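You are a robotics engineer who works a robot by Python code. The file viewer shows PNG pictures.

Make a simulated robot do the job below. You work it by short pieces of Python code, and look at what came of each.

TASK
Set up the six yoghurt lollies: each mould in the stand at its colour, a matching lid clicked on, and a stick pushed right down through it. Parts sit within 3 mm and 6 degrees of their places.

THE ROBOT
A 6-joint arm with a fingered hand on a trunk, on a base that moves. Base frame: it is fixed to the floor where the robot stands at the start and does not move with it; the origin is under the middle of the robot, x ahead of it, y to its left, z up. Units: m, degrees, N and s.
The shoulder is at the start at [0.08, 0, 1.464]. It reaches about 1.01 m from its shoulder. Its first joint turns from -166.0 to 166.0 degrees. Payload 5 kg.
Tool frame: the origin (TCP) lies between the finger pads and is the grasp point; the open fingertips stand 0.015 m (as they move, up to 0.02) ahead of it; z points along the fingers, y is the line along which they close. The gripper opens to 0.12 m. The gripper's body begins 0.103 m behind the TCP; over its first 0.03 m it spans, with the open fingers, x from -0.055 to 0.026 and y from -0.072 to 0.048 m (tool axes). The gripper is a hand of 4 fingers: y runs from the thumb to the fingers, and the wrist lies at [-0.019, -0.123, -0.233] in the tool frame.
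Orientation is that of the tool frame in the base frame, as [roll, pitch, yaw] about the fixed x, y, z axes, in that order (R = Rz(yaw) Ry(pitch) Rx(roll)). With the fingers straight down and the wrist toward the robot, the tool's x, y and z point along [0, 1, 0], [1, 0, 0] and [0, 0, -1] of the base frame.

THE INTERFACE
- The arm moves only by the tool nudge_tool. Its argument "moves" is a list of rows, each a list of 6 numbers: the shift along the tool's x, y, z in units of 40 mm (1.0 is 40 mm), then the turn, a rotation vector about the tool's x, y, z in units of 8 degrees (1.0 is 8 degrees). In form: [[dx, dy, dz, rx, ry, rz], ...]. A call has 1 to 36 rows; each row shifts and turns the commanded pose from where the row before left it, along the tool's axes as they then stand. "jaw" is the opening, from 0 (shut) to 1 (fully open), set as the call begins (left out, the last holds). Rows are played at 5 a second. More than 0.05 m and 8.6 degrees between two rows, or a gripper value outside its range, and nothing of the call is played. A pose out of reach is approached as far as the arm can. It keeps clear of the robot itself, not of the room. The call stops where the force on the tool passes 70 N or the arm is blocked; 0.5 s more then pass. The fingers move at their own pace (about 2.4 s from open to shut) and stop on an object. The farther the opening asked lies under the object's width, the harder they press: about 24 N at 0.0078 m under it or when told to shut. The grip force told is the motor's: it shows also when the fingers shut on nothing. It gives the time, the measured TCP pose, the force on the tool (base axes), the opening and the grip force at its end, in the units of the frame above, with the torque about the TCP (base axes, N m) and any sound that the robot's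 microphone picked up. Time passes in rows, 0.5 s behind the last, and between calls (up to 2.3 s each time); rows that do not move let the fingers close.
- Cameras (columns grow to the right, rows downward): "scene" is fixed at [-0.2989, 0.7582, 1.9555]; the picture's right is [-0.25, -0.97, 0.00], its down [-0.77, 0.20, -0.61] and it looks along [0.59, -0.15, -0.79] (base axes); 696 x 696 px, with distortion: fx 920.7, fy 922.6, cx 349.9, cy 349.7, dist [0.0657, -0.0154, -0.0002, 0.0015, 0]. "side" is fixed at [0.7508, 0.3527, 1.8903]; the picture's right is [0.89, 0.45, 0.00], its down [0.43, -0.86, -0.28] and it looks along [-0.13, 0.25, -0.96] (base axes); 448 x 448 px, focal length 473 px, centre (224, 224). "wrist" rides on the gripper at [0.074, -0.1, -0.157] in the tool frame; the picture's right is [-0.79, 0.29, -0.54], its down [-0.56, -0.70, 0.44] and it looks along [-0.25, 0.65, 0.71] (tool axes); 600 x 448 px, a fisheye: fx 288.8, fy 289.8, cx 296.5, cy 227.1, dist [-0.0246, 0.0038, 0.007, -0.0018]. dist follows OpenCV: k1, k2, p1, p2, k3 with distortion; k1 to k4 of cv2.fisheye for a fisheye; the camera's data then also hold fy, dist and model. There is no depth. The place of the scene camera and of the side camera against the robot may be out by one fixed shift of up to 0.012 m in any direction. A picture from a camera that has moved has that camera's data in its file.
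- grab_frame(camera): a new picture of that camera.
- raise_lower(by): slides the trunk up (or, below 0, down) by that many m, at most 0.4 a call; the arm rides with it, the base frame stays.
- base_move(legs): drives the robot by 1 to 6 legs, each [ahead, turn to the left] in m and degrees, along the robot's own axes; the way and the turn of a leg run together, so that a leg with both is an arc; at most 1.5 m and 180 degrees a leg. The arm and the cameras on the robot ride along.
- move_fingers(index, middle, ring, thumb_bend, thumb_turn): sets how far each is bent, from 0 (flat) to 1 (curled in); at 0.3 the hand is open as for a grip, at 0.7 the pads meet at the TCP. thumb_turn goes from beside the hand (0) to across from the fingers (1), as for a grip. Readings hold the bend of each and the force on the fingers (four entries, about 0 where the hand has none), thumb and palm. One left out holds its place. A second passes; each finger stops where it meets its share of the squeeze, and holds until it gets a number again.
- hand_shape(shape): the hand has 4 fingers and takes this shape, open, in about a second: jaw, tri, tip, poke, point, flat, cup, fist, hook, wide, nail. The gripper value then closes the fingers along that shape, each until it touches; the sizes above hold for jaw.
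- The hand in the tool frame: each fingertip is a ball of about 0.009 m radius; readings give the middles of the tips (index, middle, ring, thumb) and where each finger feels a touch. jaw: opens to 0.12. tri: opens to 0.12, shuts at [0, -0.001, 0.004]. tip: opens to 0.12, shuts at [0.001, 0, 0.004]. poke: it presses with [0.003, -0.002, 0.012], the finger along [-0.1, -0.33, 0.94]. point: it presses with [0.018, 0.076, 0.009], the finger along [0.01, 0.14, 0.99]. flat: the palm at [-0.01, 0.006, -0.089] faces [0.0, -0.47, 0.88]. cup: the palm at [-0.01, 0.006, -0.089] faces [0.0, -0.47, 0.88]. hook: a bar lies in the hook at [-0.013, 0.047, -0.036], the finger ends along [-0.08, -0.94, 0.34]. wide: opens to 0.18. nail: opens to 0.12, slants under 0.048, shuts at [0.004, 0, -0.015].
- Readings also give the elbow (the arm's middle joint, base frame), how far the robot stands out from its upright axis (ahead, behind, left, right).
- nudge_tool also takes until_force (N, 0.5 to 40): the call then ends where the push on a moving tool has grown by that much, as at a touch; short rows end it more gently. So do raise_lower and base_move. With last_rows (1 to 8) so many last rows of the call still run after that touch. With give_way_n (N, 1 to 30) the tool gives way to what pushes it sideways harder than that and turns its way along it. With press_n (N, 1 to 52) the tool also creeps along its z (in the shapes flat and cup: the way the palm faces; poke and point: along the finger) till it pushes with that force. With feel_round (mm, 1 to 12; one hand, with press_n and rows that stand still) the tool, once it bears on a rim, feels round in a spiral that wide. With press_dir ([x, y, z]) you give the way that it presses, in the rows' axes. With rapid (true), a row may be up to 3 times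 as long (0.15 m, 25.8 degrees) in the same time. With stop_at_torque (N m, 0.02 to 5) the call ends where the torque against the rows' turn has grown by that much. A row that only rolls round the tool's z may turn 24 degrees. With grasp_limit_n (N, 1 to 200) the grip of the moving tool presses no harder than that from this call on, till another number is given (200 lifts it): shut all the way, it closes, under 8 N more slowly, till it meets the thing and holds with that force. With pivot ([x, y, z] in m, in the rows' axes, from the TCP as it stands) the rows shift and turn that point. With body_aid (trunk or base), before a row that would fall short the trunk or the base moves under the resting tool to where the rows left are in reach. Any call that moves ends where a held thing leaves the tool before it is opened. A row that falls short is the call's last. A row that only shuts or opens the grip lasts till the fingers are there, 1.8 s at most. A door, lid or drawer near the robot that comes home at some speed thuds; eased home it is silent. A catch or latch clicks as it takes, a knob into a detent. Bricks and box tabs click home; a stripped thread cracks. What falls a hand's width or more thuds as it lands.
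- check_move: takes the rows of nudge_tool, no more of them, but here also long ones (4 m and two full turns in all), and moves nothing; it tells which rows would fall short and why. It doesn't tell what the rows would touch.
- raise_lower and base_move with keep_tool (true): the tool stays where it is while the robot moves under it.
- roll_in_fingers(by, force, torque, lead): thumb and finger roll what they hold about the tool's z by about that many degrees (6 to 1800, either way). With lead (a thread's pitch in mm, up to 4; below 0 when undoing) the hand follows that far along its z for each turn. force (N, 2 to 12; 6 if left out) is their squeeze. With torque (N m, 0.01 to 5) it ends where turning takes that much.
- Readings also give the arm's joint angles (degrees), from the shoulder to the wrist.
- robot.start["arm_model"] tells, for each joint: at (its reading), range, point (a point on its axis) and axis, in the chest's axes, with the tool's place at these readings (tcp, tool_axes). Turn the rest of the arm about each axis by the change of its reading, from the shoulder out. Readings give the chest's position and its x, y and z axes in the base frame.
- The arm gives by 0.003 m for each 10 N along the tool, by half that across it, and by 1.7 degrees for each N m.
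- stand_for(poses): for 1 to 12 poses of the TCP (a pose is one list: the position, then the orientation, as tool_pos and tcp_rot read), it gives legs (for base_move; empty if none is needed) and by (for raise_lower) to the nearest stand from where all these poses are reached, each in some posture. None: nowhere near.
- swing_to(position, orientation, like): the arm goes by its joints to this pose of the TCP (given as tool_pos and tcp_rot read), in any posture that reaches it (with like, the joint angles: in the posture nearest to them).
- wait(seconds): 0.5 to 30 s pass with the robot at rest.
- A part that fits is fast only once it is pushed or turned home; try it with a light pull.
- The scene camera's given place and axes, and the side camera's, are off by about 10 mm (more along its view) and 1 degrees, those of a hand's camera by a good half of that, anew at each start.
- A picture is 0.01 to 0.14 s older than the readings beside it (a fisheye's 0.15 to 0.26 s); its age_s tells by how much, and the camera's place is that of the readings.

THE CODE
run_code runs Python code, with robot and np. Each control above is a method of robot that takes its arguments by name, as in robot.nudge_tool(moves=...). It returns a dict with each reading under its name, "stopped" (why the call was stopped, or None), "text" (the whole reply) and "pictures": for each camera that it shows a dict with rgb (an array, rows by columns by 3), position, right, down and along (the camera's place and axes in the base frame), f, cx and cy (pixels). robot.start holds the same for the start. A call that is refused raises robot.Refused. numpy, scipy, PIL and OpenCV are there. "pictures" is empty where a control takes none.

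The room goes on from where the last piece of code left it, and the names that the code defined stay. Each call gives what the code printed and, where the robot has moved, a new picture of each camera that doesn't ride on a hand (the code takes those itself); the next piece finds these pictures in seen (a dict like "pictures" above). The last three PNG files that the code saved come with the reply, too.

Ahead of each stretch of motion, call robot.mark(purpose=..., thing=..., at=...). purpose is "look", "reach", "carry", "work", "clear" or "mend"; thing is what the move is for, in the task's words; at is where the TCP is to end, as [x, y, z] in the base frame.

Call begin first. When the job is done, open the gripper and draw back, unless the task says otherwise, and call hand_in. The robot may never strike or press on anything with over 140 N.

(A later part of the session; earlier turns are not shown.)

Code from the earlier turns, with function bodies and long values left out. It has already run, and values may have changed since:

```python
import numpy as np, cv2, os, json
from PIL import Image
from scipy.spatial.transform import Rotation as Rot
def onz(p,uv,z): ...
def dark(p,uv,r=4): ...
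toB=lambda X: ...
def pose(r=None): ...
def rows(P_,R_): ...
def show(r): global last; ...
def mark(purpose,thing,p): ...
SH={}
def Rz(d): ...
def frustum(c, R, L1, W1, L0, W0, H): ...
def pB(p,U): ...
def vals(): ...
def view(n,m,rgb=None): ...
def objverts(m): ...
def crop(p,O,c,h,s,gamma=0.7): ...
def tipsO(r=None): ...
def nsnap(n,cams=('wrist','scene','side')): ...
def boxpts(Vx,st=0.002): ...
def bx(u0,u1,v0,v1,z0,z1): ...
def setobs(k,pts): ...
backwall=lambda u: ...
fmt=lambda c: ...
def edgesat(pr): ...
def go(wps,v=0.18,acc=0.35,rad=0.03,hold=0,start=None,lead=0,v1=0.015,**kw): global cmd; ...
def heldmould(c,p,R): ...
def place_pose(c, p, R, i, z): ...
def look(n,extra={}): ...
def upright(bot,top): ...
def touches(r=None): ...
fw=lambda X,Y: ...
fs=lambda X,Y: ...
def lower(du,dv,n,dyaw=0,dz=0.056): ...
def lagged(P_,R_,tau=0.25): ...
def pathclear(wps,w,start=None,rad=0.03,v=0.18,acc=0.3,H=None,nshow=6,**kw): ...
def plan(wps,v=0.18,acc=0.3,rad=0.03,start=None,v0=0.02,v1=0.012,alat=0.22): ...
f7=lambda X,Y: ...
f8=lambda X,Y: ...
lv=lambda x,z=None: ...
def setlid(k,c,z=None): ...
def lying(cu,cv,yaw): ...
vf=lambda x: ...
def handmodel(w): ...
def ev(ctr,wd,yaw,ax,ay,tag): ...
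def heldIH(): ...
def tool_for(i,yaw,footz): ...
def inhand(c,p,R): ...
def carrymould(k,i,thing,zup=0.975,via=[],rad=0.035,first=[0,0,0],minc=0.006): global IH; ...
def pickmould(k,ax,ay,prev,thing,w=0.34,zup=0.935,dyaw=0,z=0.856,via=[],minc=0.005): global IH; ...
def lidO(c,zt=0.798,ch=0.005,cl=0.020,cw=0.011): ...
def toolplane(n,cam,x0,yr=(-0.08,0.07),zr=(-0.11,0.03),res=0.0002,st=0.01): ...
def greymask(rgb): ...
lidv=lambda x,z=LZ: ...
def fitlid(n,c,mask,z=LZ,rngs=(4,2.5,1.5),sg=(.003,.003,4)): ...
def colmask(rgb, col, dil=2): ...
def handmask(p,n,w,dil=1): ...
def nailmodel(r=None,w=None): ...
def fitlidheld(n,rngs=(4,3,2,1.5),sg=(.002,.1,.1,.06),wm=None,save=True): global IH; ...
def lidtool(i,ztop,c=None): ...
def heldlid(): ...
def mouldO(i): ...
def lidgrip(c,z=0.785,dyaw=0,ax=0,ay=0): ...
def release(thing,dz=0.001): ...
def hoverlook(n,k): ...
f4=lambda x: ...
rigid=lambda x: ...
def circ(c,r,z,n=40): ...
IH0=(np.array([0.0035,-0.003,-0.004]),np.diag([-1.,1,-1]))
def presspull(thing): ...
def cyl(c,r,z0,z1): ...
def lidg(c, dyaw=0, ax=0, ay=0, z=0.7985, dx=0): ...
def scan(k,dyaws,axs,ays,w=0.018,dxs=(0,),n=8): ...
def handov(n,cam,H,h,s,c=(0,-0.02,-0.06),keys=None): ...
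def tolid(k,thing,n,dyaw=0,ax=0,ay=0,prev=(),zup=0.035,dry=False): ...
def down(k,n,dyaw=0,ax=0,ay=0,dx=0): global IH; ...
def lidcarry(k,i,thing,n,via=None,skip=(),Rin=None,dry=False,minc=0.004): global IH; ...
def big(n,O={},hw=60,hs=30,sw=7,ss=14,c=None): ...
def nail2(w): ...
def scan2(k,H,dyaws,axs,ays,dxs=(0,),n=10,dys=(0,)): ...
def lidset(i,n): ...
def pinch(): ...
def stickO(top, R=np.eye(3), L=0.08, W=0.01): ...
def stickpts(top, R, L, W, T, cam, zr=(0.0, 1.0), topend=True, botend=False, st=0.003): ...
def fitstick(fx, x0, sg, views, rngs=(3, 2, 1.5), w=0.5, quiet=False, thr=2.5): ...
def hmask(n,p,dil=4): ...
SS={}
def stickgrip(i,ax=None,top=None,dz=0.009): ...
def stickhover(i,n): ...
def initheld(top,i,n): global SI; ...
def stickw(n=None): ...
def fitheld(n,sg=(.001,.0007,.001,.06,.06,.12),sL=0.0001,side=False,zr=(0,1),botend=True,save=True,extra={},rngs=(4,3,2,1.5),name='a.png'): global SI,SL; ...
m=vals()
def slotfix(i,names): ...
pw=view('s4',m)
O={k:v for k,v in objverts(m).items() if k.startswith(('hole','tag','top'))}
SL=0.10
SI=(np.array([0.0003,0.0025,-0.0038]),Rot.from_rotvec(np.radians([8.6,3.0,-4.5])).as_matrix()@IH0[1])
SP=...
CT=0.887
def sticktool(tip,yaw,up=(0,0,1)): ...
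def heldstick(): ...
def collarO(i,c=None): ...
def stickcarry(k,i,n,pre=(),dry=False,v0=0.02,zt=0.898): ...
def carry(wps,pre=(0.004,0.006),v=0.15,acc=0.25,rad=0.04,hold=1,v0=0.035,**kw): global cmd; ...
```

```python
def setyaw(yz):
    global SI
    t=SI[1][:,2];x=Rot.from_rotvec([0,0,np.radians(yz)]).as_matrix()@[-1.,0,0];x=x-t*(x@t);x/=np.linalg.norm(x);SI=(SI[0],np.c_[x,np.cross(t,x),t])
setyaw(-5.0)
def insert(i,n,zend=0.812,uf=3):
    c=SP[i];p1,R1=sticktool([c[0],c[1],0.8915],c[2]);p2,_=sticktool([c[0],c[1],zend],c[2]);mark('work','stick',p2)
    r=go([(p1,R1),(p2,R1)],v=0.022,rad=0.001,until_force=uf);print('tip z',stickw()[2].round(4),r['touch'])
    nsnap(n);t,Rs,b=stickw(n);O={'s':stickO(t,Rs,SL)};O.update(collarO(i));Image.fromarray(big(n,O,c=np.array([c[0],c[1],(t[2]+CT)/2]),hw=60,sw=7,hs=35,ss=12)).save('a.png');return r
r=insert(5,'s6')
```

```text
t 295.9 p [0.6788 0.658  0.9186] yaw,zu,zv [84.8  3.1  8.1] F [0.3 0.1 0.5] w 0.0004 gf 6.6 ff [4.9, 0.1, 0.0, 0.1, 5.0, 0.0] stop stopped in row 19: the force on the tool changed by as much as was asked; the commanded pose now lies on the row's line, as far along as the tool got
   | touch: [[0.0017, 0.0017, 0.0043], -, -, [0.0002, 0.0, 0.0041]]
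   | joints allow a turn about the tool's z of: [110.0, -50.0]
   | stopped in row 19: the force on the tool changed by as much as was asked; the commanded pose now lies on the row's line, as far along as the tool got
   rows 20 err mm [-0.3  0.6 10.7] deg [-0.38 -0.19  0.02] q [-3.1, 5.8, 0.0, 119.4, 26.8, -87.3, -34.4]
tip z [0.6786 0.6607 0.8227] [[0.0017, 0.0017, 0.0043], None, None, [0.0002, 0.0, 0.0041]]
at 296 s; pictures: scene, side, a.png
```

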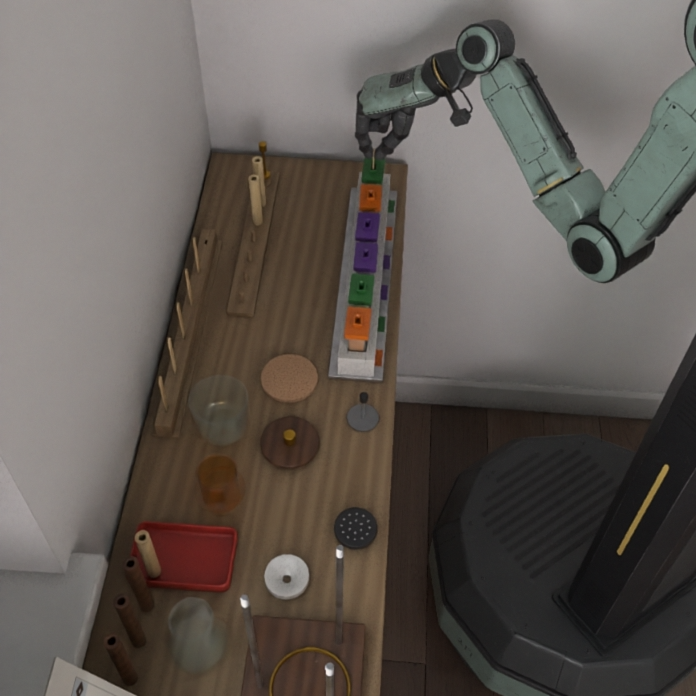

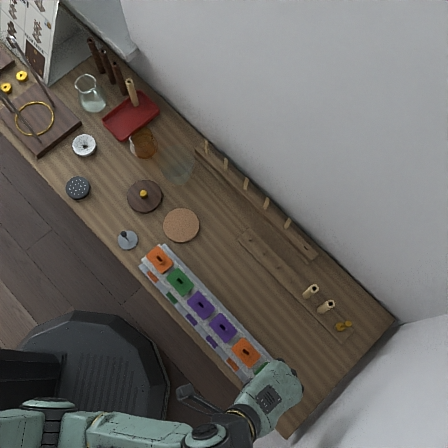

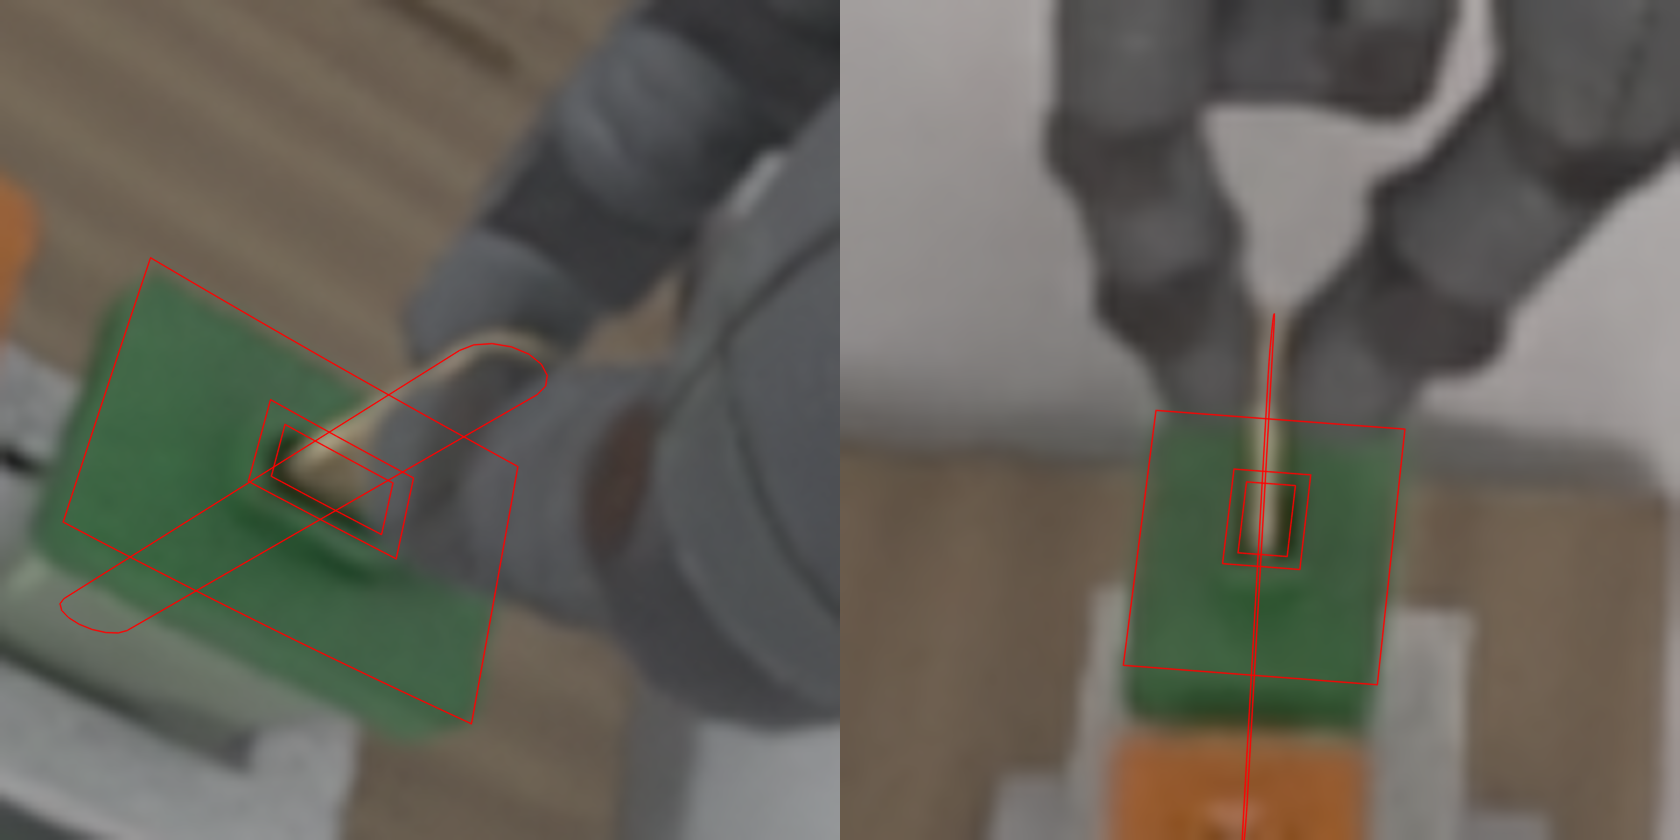

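```python
def pressdown(N,nrows=5,**kw):
    p,R=pose();dn=[float(a) for a in R.T@[0,0,-1.]];return show(robot.nudge_tool(moves=[[0]*6]*nrows,press_n=N,press_dir=dn,**kw))
def stickpic(i,n,name='a.png'):
    nsnap(n);t,Rs,b=stickw(n);O={'s':stickO(t,Rs,t[2]-CT+0.005)};c=SP[i];Image.fromarray(big(n,O,c=np.array([c[0],c[1],(t[2]+CT)/2]),hw=60,sw=7,hs=35,ss=12)).save(name);print('tip',b.round(4))
r=pressdown(7,6);print(r['fingertips'][0],r['fingertips'][3]);stickpic(5,'s7')
```

```text
t 297.4 p [0.6794 0.6572 0.9135] yaw,zu,zv [84.8  2.7  7.8] F [-0.4 -0.1  3.7] w 0.0008 gf 5.8 ff [5.7, 0.0, 0.1, 0.0, 5.6, 0.0] stop None
   | mean force: [0.33, -0.34, 3.29]
   | touch: [[0.0026, 0.0036, 0.0041], -, -, [0.0001, 0.0008, 0.004]]
   | joints allow a turn about the tool's z of: [110.0, -60.0]
[0.0031, 0.0085, 0.0052] [0.0006, -0.0065, 0.0031]
tip [0.6784 0.6587 0.8175]
at 297 s; pictures: scene, side, a.png
```

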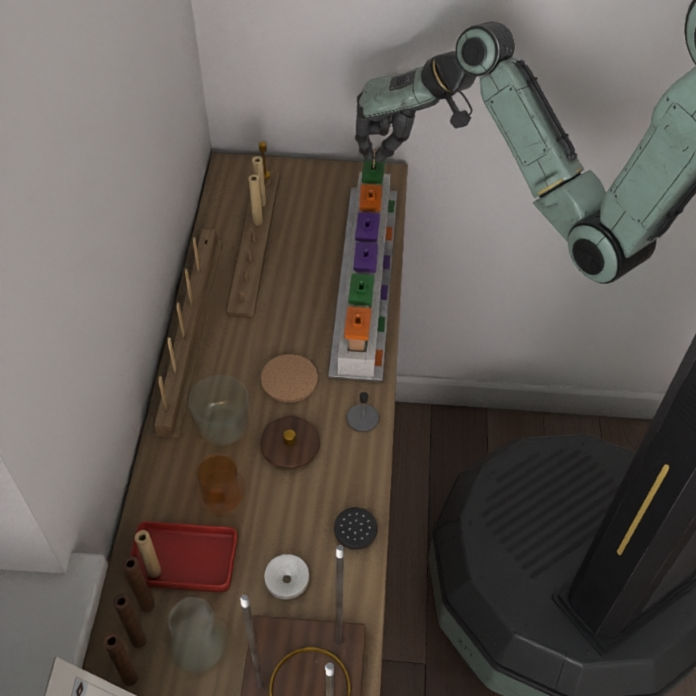

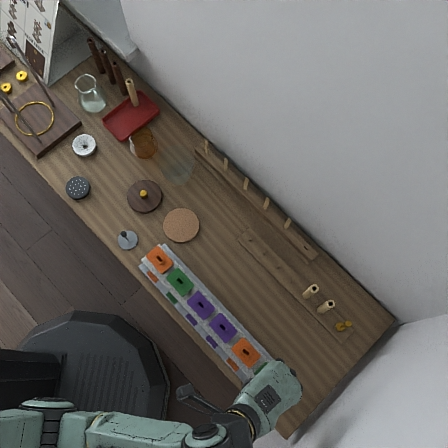

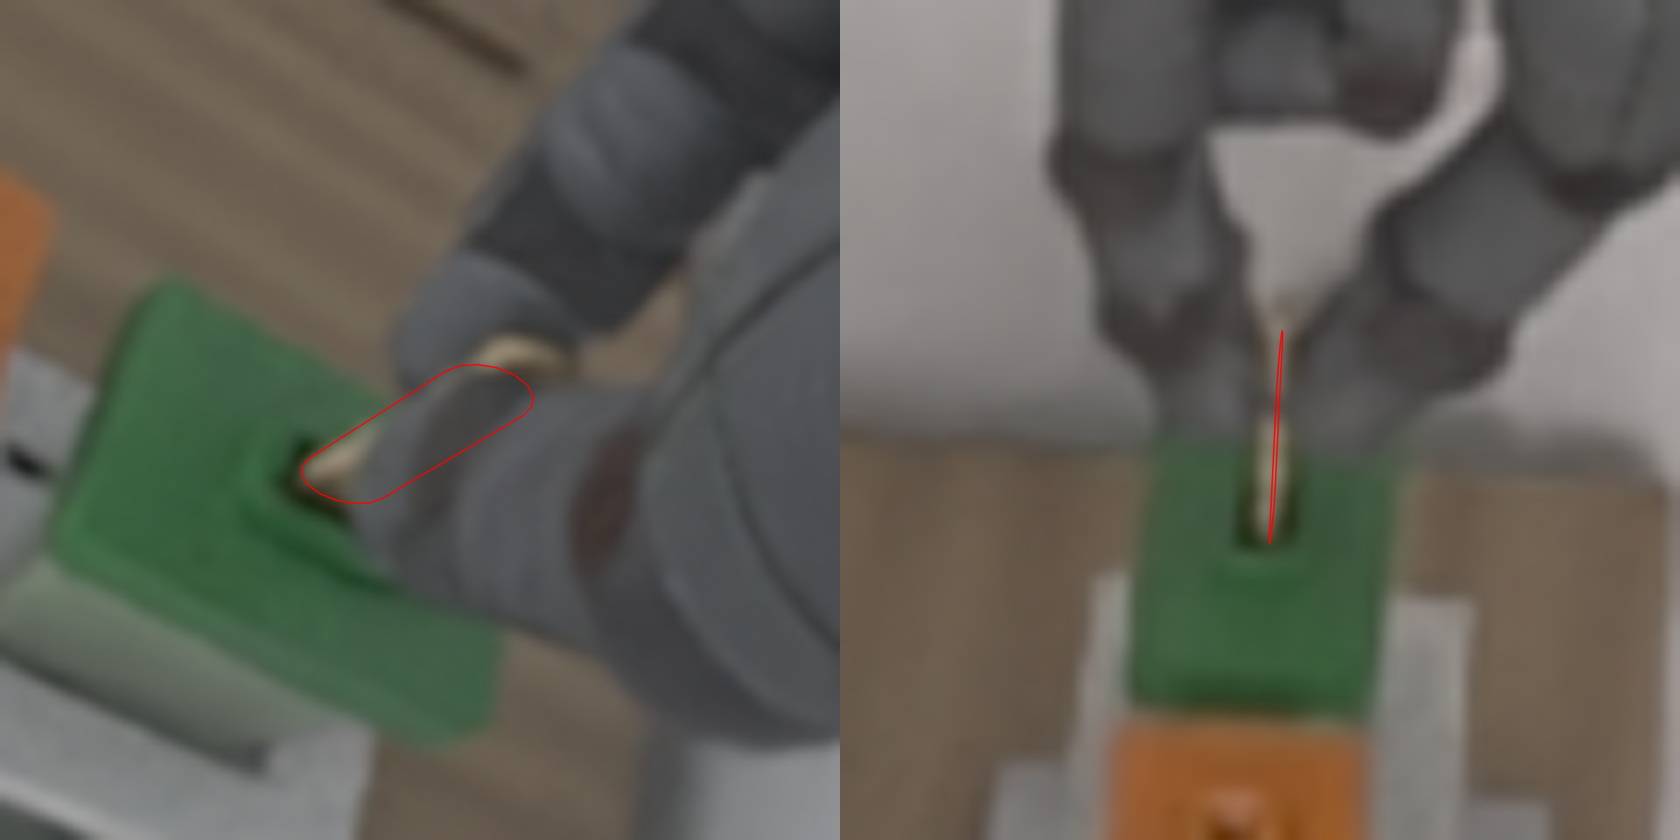

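```python
r=show(robot.nudge_tool(moves=[[0]*6]*3,jaw=0,grasp_limit_n=18))
r=pressdown(9,6);print(r['fingertips'][0],r['fingertips'][3]);stickpic(5,'s8')
```

```text
t 298.1 p [0.6799 0.6572 0.9132] yaw,zu,zv [84.7  2.7  7.8] F [ 1.4 -0.9  4.9] w 0.0002 gf 18.0 ff [15.1, 0.0, 0.0, 0.1, 15.5, 0.0] stop None
   | mean force: [0.22, -0.02, 4.08]
   | touch: [[0.0034, 0.0028, 0.0039], -, -, [0.0019, 0.0002, 0.0043]]
   | joints allow a turn about the tool's z of: [110.0, -60.0]
t 299.5 p [0.6795 0.6565 0.9132] yaw,zu,zv [84.7  2.9  8. ] F [1.4 0.4 8.8] w 0.0001 gf 18.2 ff [16.2, 0.0, 0.1, 0.0, 16.4, 0.1] stop None
   | mean force: [0.6, -0.49, 7.77]
   | touch: [[0.0033, 0.0025, 0.0042], -, -, [0.0022, 0.0006, 0.004]]
   | joints allow a turn about the tool's z of: [110.0, -60.0]
[0.004, 0.0089, 0.0047] [0.0014, -0.0062, 0.0032]
tip [0.6789 0.6582 0.8178]
at 300 s; pictures: scene, side, a.png
```

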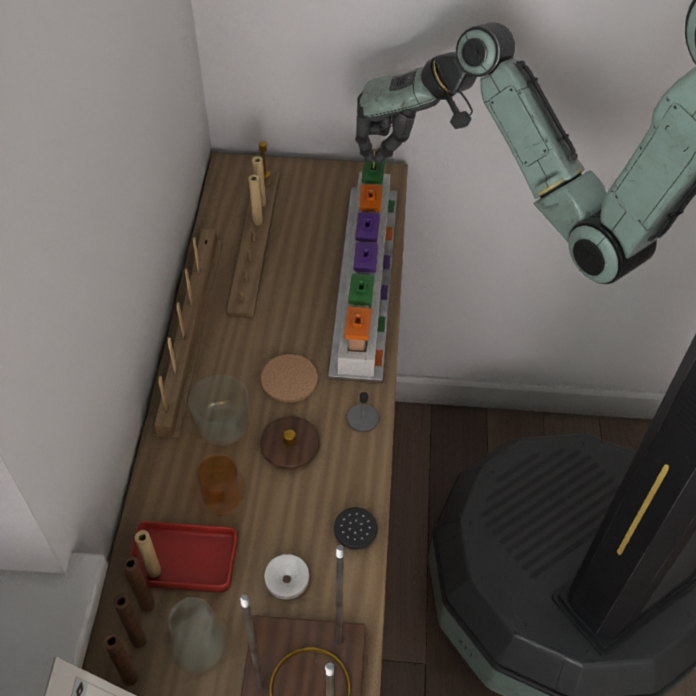

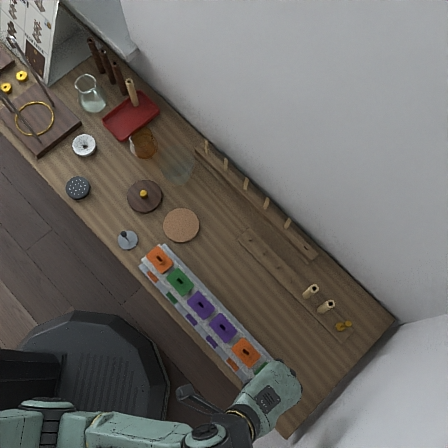

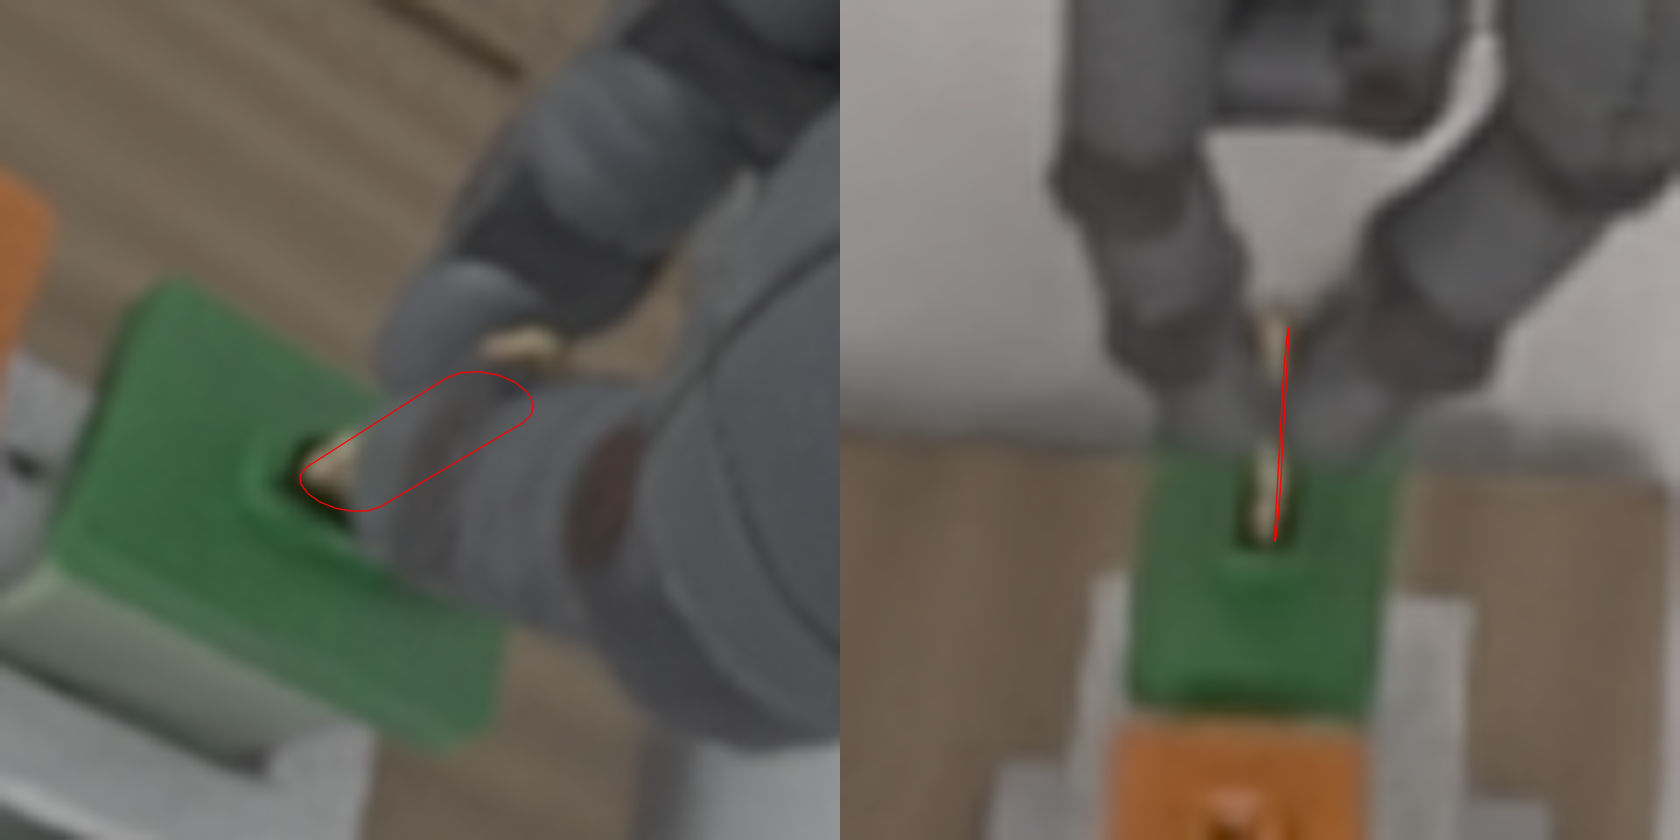

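```python
r=pressdown(13,6,jaw=0,grasp_limit_n=24);stickpic(5,'s9','b.png')
p,R=pose();up=R.T@np.array([0,0,1.])*0.0035/0.04
r=show(robot.nudge_tool(moves=[list(map(float,np.r_[up,0,0,0]))]*2+[[0]*6]*4));stickpic(5,'s10')
```

```text
t 300.9 p [0.6784 0.6566 0.9118] yaw,zu,zv [84.7  2.8  8.2] F [-0.   0.1 13.4] w 0.0004 gf 23.6 ff [25.2, 0.1, 0.0, 0.0, 25.4, 0.0] stop None
   | mean force: [-0.16, -0.14, 11.7]
   | touch: [[0.0019, 0.0036, 0.004], -, -, [0.0024, 0.0009, 0.0022]]
   | joints allow a turn about the tool's z of: [110.0, -60.0]
tip [0.6782 0.6591 0.8163]
t 302.2 p [0.6798 0.6577 0.9138] yaw,zu,zv [84.7  2.7  7.7] F [-0.6 -0.   2. ] w 0.0 gf 24.1 ff [23.0, 0.1, 0.0, 0.1, 23.1, 0.0] stop None
   | mean force: [-0.08, 0.07, 1.0]
   | touch: [[0.0014, 0.0034, 0.0033], -, -, [0.002, 0.0014, 0.0039]]
   | joints allow a turn about the tool's z of: [110.0, -60.0]
tip [0.6785 0.6591 0.818 ]
at 302 s; pictures: scene, side, b.png, a.png
```

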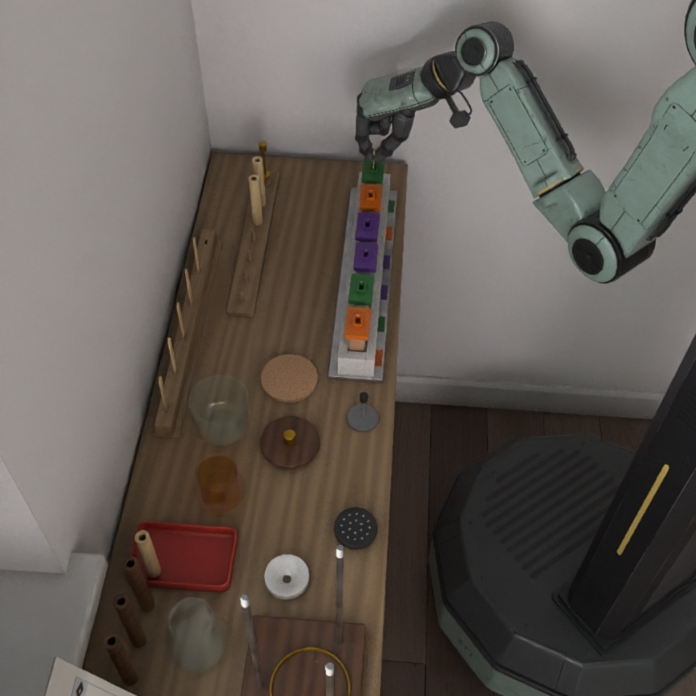

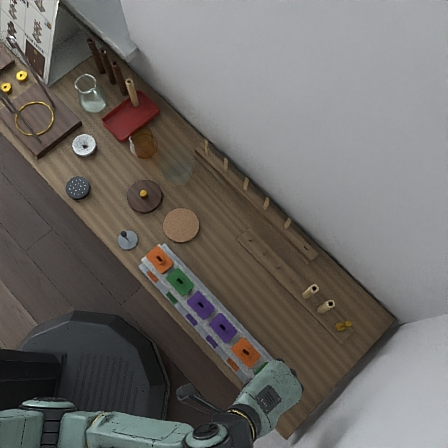

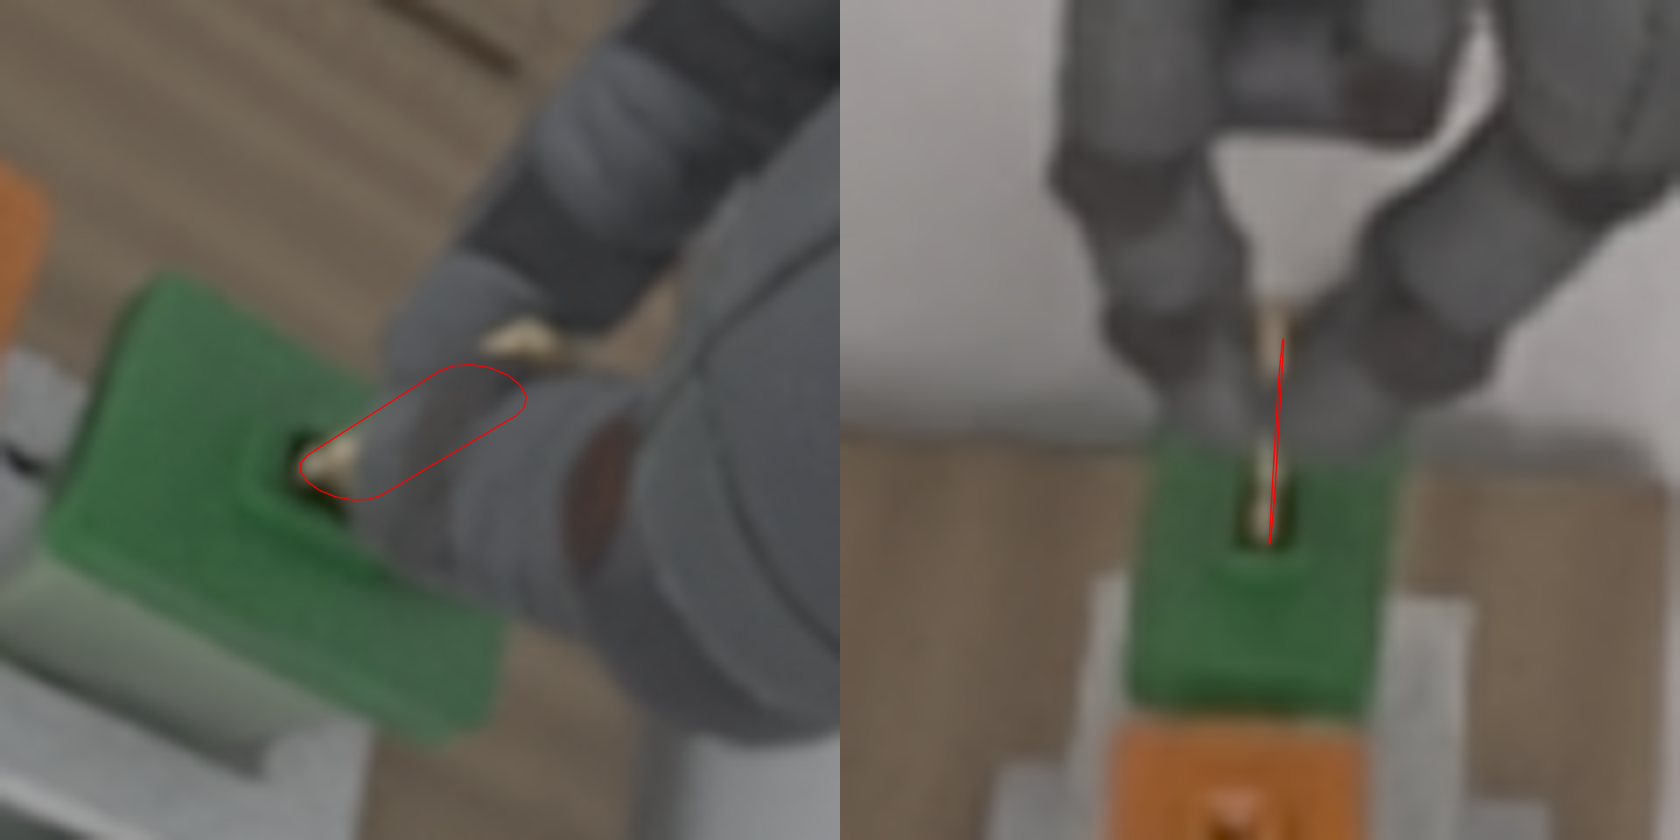

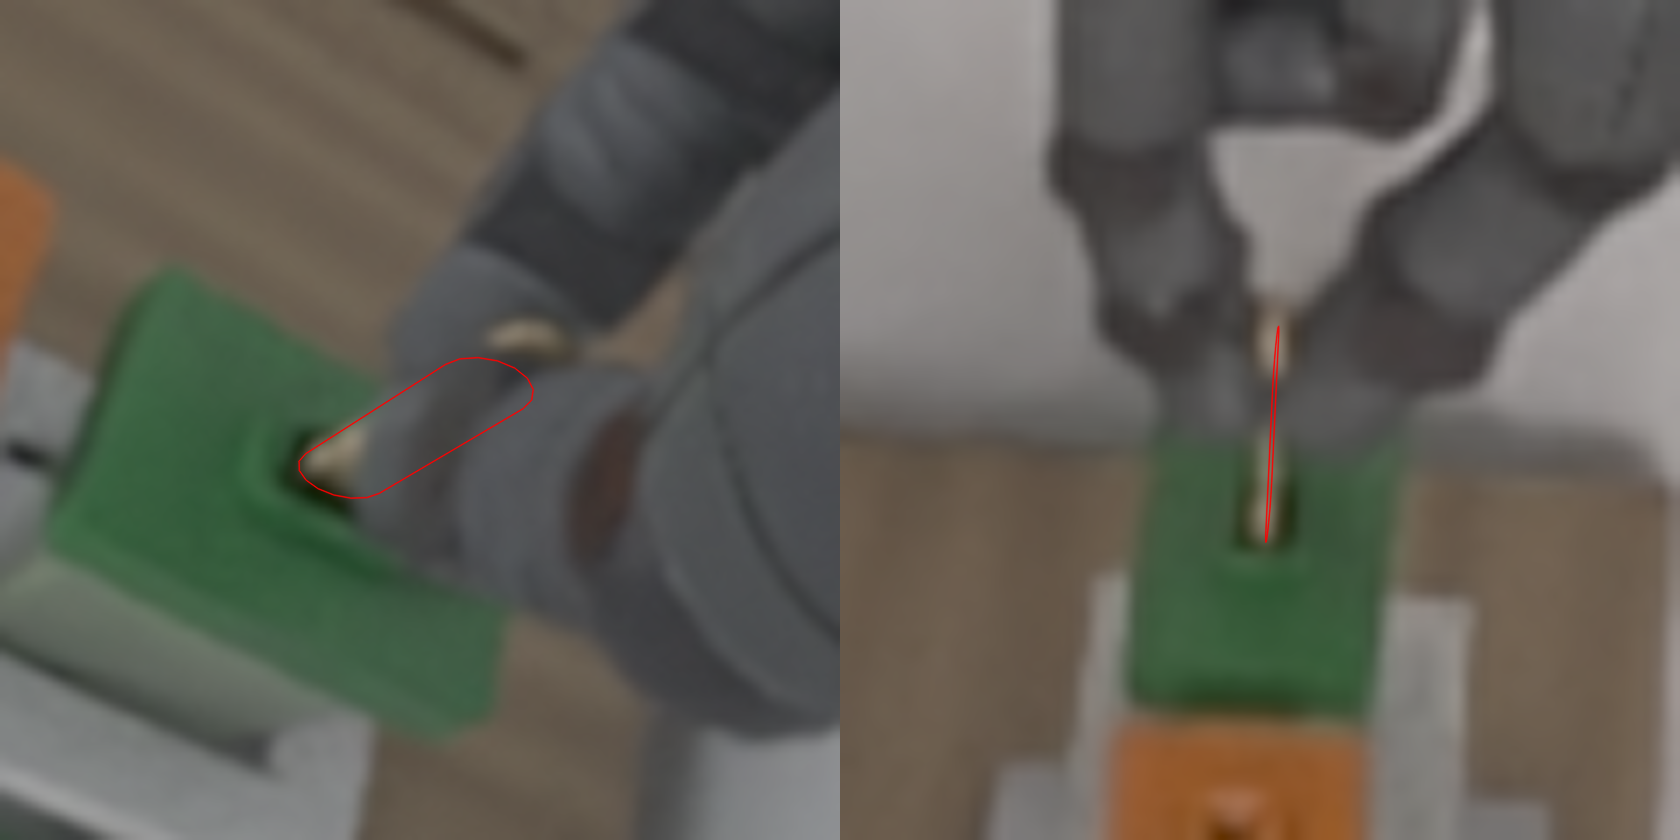

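```python
p,R=pose();up=R.T@np.array([0,0,1.])*0.003/0.04
r=show(robot.nudge_tool(moves=[list(map(float,np.r_[up,0,0,0]))]+[[0]*6]*5));stickpic(5,'s11')
```

```text
t 303.5 p [0.6789 0.6575 0.9163] yaw,zu,zv [84.7  2.7  7.7] F [-0.2 -0.1 -0.1] w 0.0 gf 23.8 ff [22.8, 0.0, 0.0, 0.1, 22.8, 0.0] stop None
   | mean force: [0.05, -0.31, -0.2]
   | touch: [[0.0018, 0.0034, 0.0038], -, -, [0.0018, 0.0011, 0.0039]]
   | joints allow a turn about the tool's z of: [110.0, -60.0]
tip [0.6786 0.6593 0.8205]
at 304 s; pictures: scene, side, a.png
```

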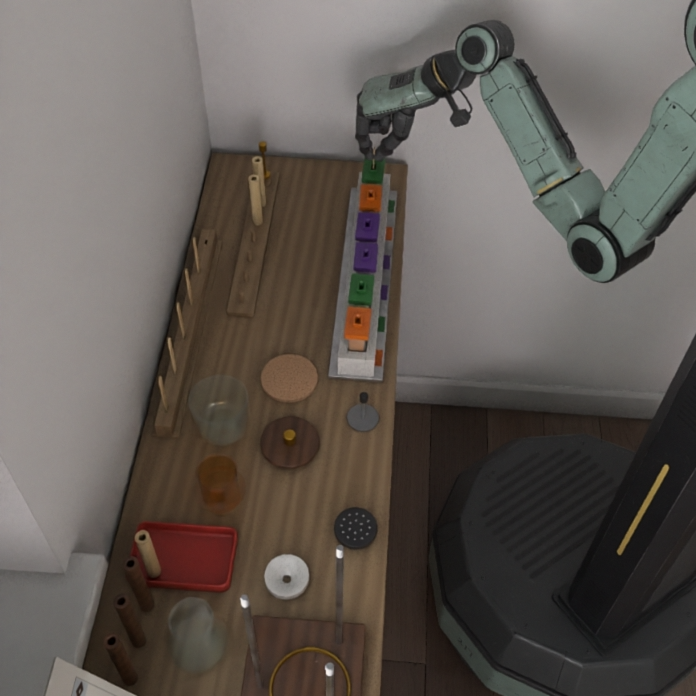

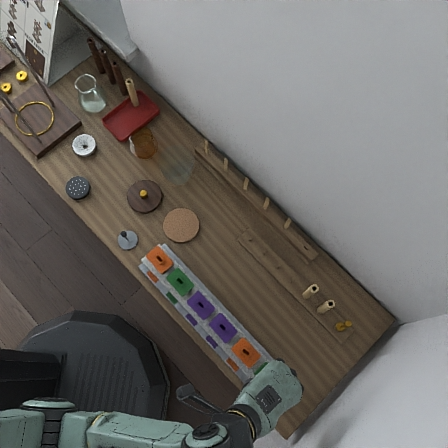

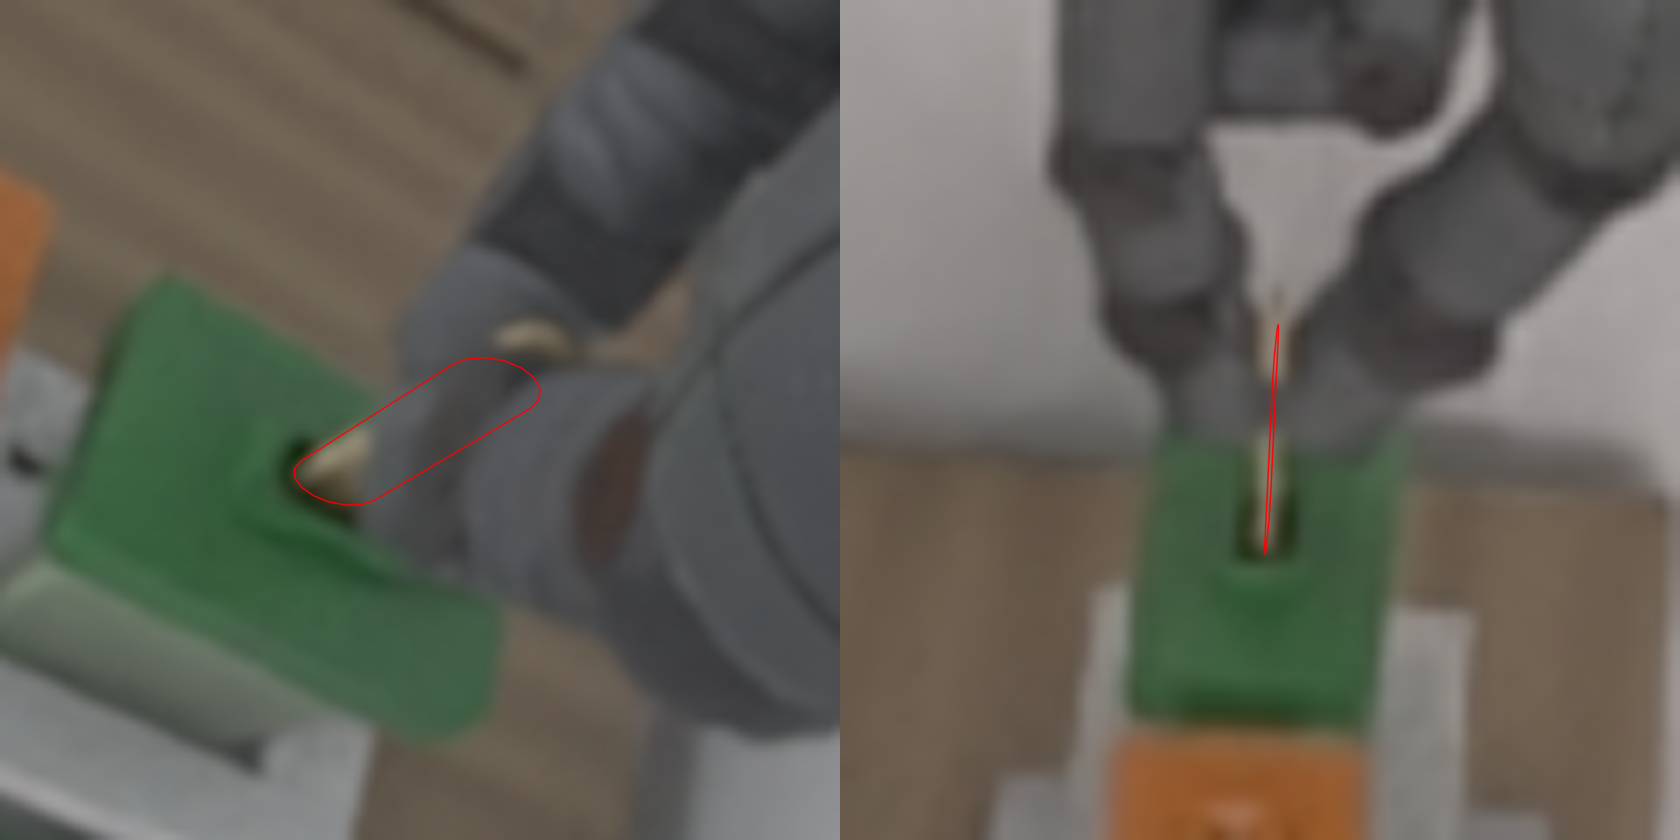

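```python
r=pressdown(5,5)
def stickrelease():
    p,R=pose();mark('clear','stick',p+[0,0,0.035])
    return show(robot.nudge_tool(moves=[[0]*6]*1,jaw=0.095))
def setstick(k,i): setobs('stick%d'%k,boxpts(frustum(np.array([SP[i][0],SP[i][1],0.923]),np.eye(3),.01,.002,.01,.002,.04),0.0015))
def tostick(k,kprev,n,dry=False):
    p,R=pose();g,Rg=stickgrip(k,top=SS[k][:3]+[-0.0005,0,0]);hv=g+[0,-0.002,0.03]
    wps=[(np.r_[p[:2],0.958],R),(np.array([hv[0]+0.1*(p[0]-hv[0]),hv[1]-0.04,0.945]),Rg),(hv,Rg)]
    cl=pathclear(wps,0.012,rad=0.03,v=0.17,tipskip=('stick%d'%kprev,))
    if dry or cl<0.004: return
    mark('reach','stick',g);r=go(wps,v=0.17,acc=0.3,rad=0.03,hold=1);print(r['fingertips'][0],r['fingertips'][3]);return stickhover(k,n)
setstick(6,5)
r=stickrelease()
if max(r['finger forces'])<0.5 and r['grip_width']>0.006: top=tostick(5,6,'s12')
```

```text
t 304.7 p [0.6804 0.6581 0.9134] yaw,zu,zv [84.8  2.7  7.9] F [-0.8 -1.   4.8] w 0.0 gf 24.3 ff [23.4, 0.0, 0.1, 0.1, 23.8, 0.0] stop None
   | mean force: [-0.04, -0.02, 3.16]
   | touch: [[0.0023, 0.0039, 0.0047], -, -, [0.0019, 0.0015, 0.0044]]
   | joints allow a turn about the tool's z of: [110.0, -60.0]
t 306.7 p [0.6804 0.658  0.9132] yaw,zu,zv [84.7  2.6  7.7] F [-1.2  0.4 -0.4] w 0.0141 gf 0.0 ff [0.0, 0.1, 0.0, 0.0, 0.0, 0.1] stop None
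   | mean force: [-0.06, 0.07, 0.58]
   | joints allow a turn about the tool's z of: [110.0, -60.0]
rows 16 path clearance: index/backwall 6 ttip/lG2 11 index/stick6 12 ttip/stick5 15 ttip/mG2 17 ttip/lO2 55
t 310.1 p [0.4708 0.9283 0.915 ] yaw,zu,zv [90.9  0.2 13. ] F [-0.3  0.3  0. ] w 0.0145 gf 0.1 ff [0.0, 0.1, 0.0, 0.0, 0.0, 0.0] stop None
   | joints allow a turn about the tool's z of: [140.0, -110.0]
   rows 16 err mm [-3.2 -0.3 -2.9] deg [-0.   -0.34 -0.28] q [-39.7, 23.2, 0.0, 91.1, 9.2, -65.2, -11.5]
[0.0012, 0.0146, 0.0044] [-0.0007, -0.0161, 0.0028]
  fit [0.4712 0.9294 0.8928] sd [0.0002 0.0002 0.001 ] n [17, 44] med 0.14
shift [-2.7 -1.1  0. ]
at 310 s; pictures: scene, side, a.png
```

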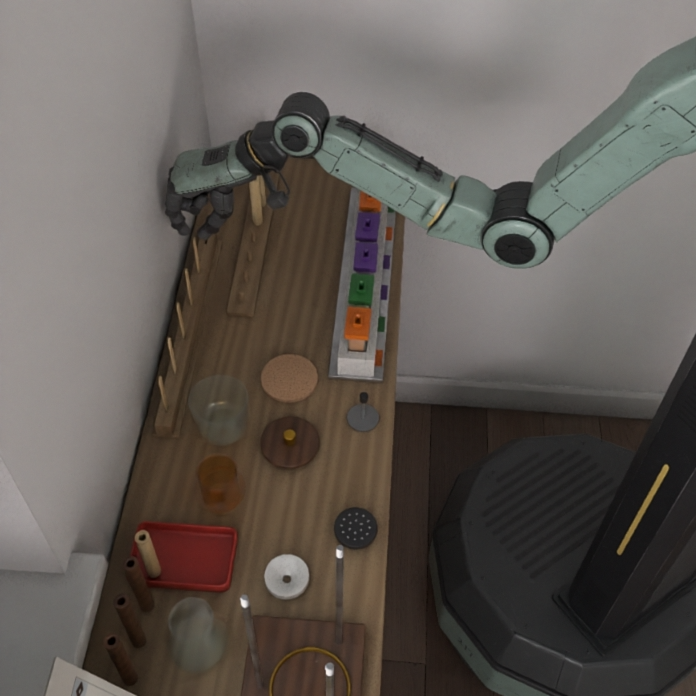

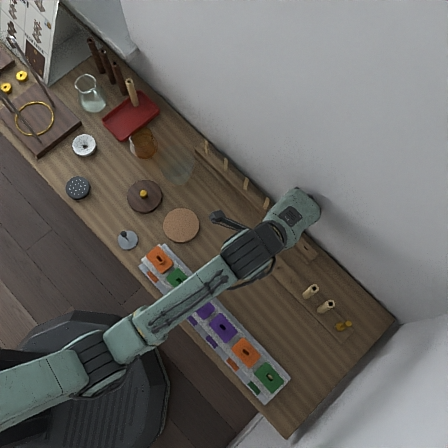

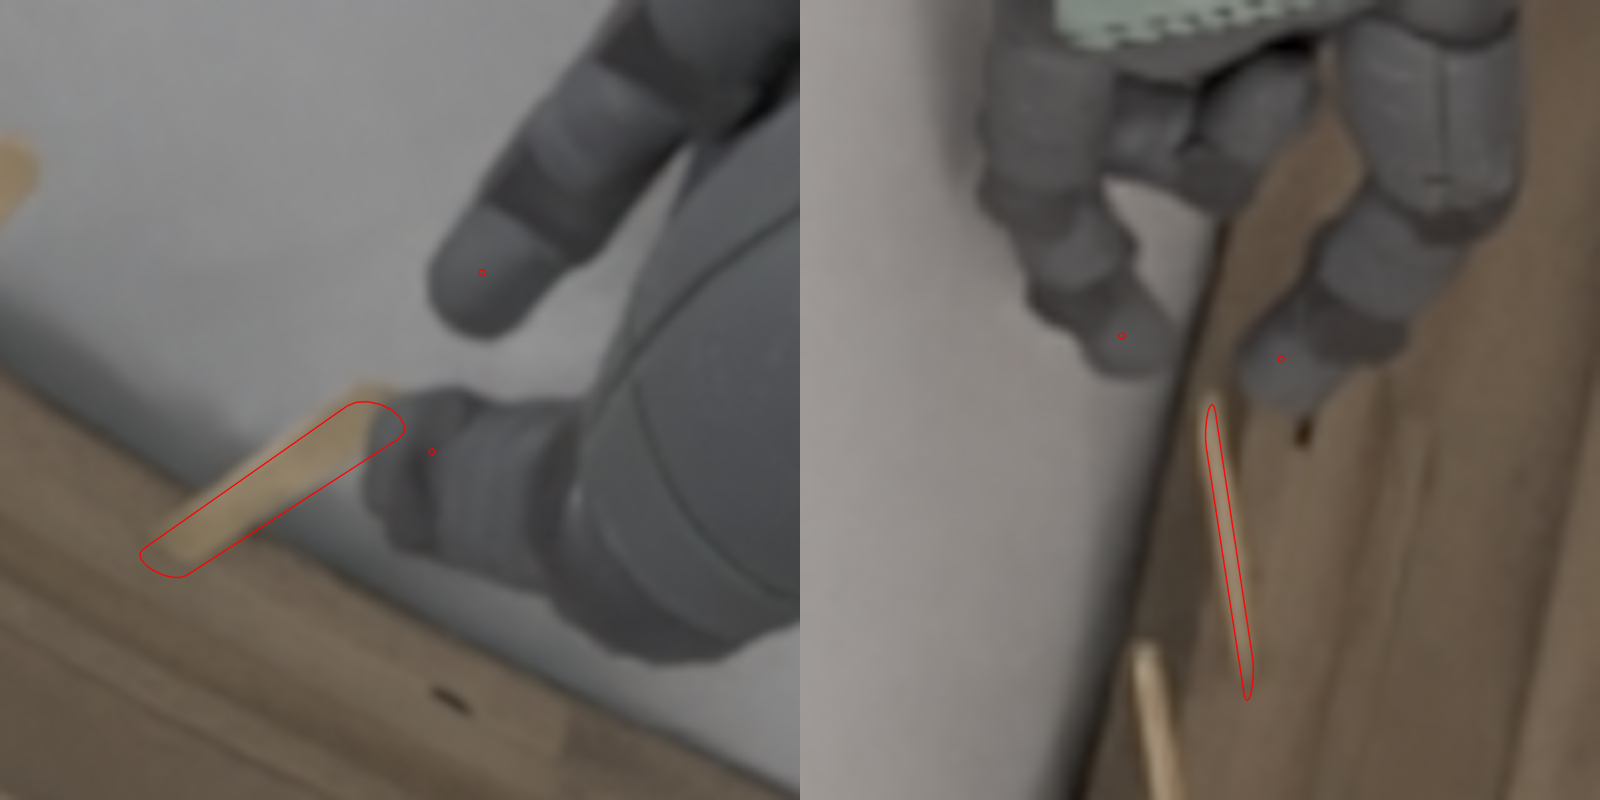

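```python
def stickhover(i,n,snap_=True):
    if snap_: nsnap(n)
    s=SH[n];m=vals();pw=view(n,m);ps=view('scene',m,s['scene']['rgb'])
    q=dict(pw);a=pw['rgb'];ch=(a[...,0]-a[...,2])*1.5;q['rgb']=np.dstack([ch,ch*0,ch*0])
    fx=lambda x,j:(x[:3]+(np.r_[0,x[4],0] if j==1 else 0),Rot.from_rotvec(np.radians([0.2,x[3],0.6])).as_matrix(),0.1,0.0099,0.002)
    x=fitstick(fx,[*SS[i][:3],SS[i][4],0],[.002,.001,.0007,0.7,.0005],[(q,hmask(n,pw,-1),dict(zr=(0,0.05),topend=False,st=0.002)),(ps,hmask(n,ps,1),dict(zr=(0,0.07),topend=False))],rngs=(3,2.5,2));print('shift',((x[:3]-SS[i][:3])*1000).round(1))
    O={'s':stickO(x[:3],fx(x,0)[1],0.08)};O.update(tipsO());c=x[:3]+[0,0,0.003]
    Image.fromarray(np.hstack([crop(pw,O,c,57,7),crop(ps,O,c,40,10)[:798]])).save('a.png');return x[:3]
print(stickhover(6,'s1',False));top=stickhover(5,'s13')
for n in('s4','s12','s13'):
    pw=view(n,m);uv=dark(pw,pB(pw,[0.5395,0.9305,0.815])[0],r=6);print(n,toB(onz(pw,uv,0.815)[0]).round(4))
ps=view('scene',m,SH['s13']['scene']['rgb']);ps=view('scene',m,SH['s4']['scene']['rgb']);print(toB(onz(ps,dark(ps,pB(ps,[0.5395,0.9305,0.815])[0],r=3),0.815)[0]))
```

```text
fit [ 0.5405  0.9305  0.893   1.8772 -0.0001] sd [0.0003 0.0005 0.0007 0.2991 0.0004] n [43, 44] med 0.12
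shift [-1.7 -0.2  0. ]
[0.54046971 0.93049788 0.89302335]
  fit [0.4763 0.9307 0.8928 1.8438 0.0001] sd [0.0006 0.0005 0.0007 0.5305 0.0004] n [3, 44] med 0.09
shift [ 2.4  0.2 -0. ]
s4 [0.5398 0.9336 0.815 ]
s12 [0.5388 0.9354 0.815 ]
s13 [0.5388 0.9353 0.815 ]
[0.54113173 0.93124684 0.815     ]
at 310 s; pictures: a.png
```

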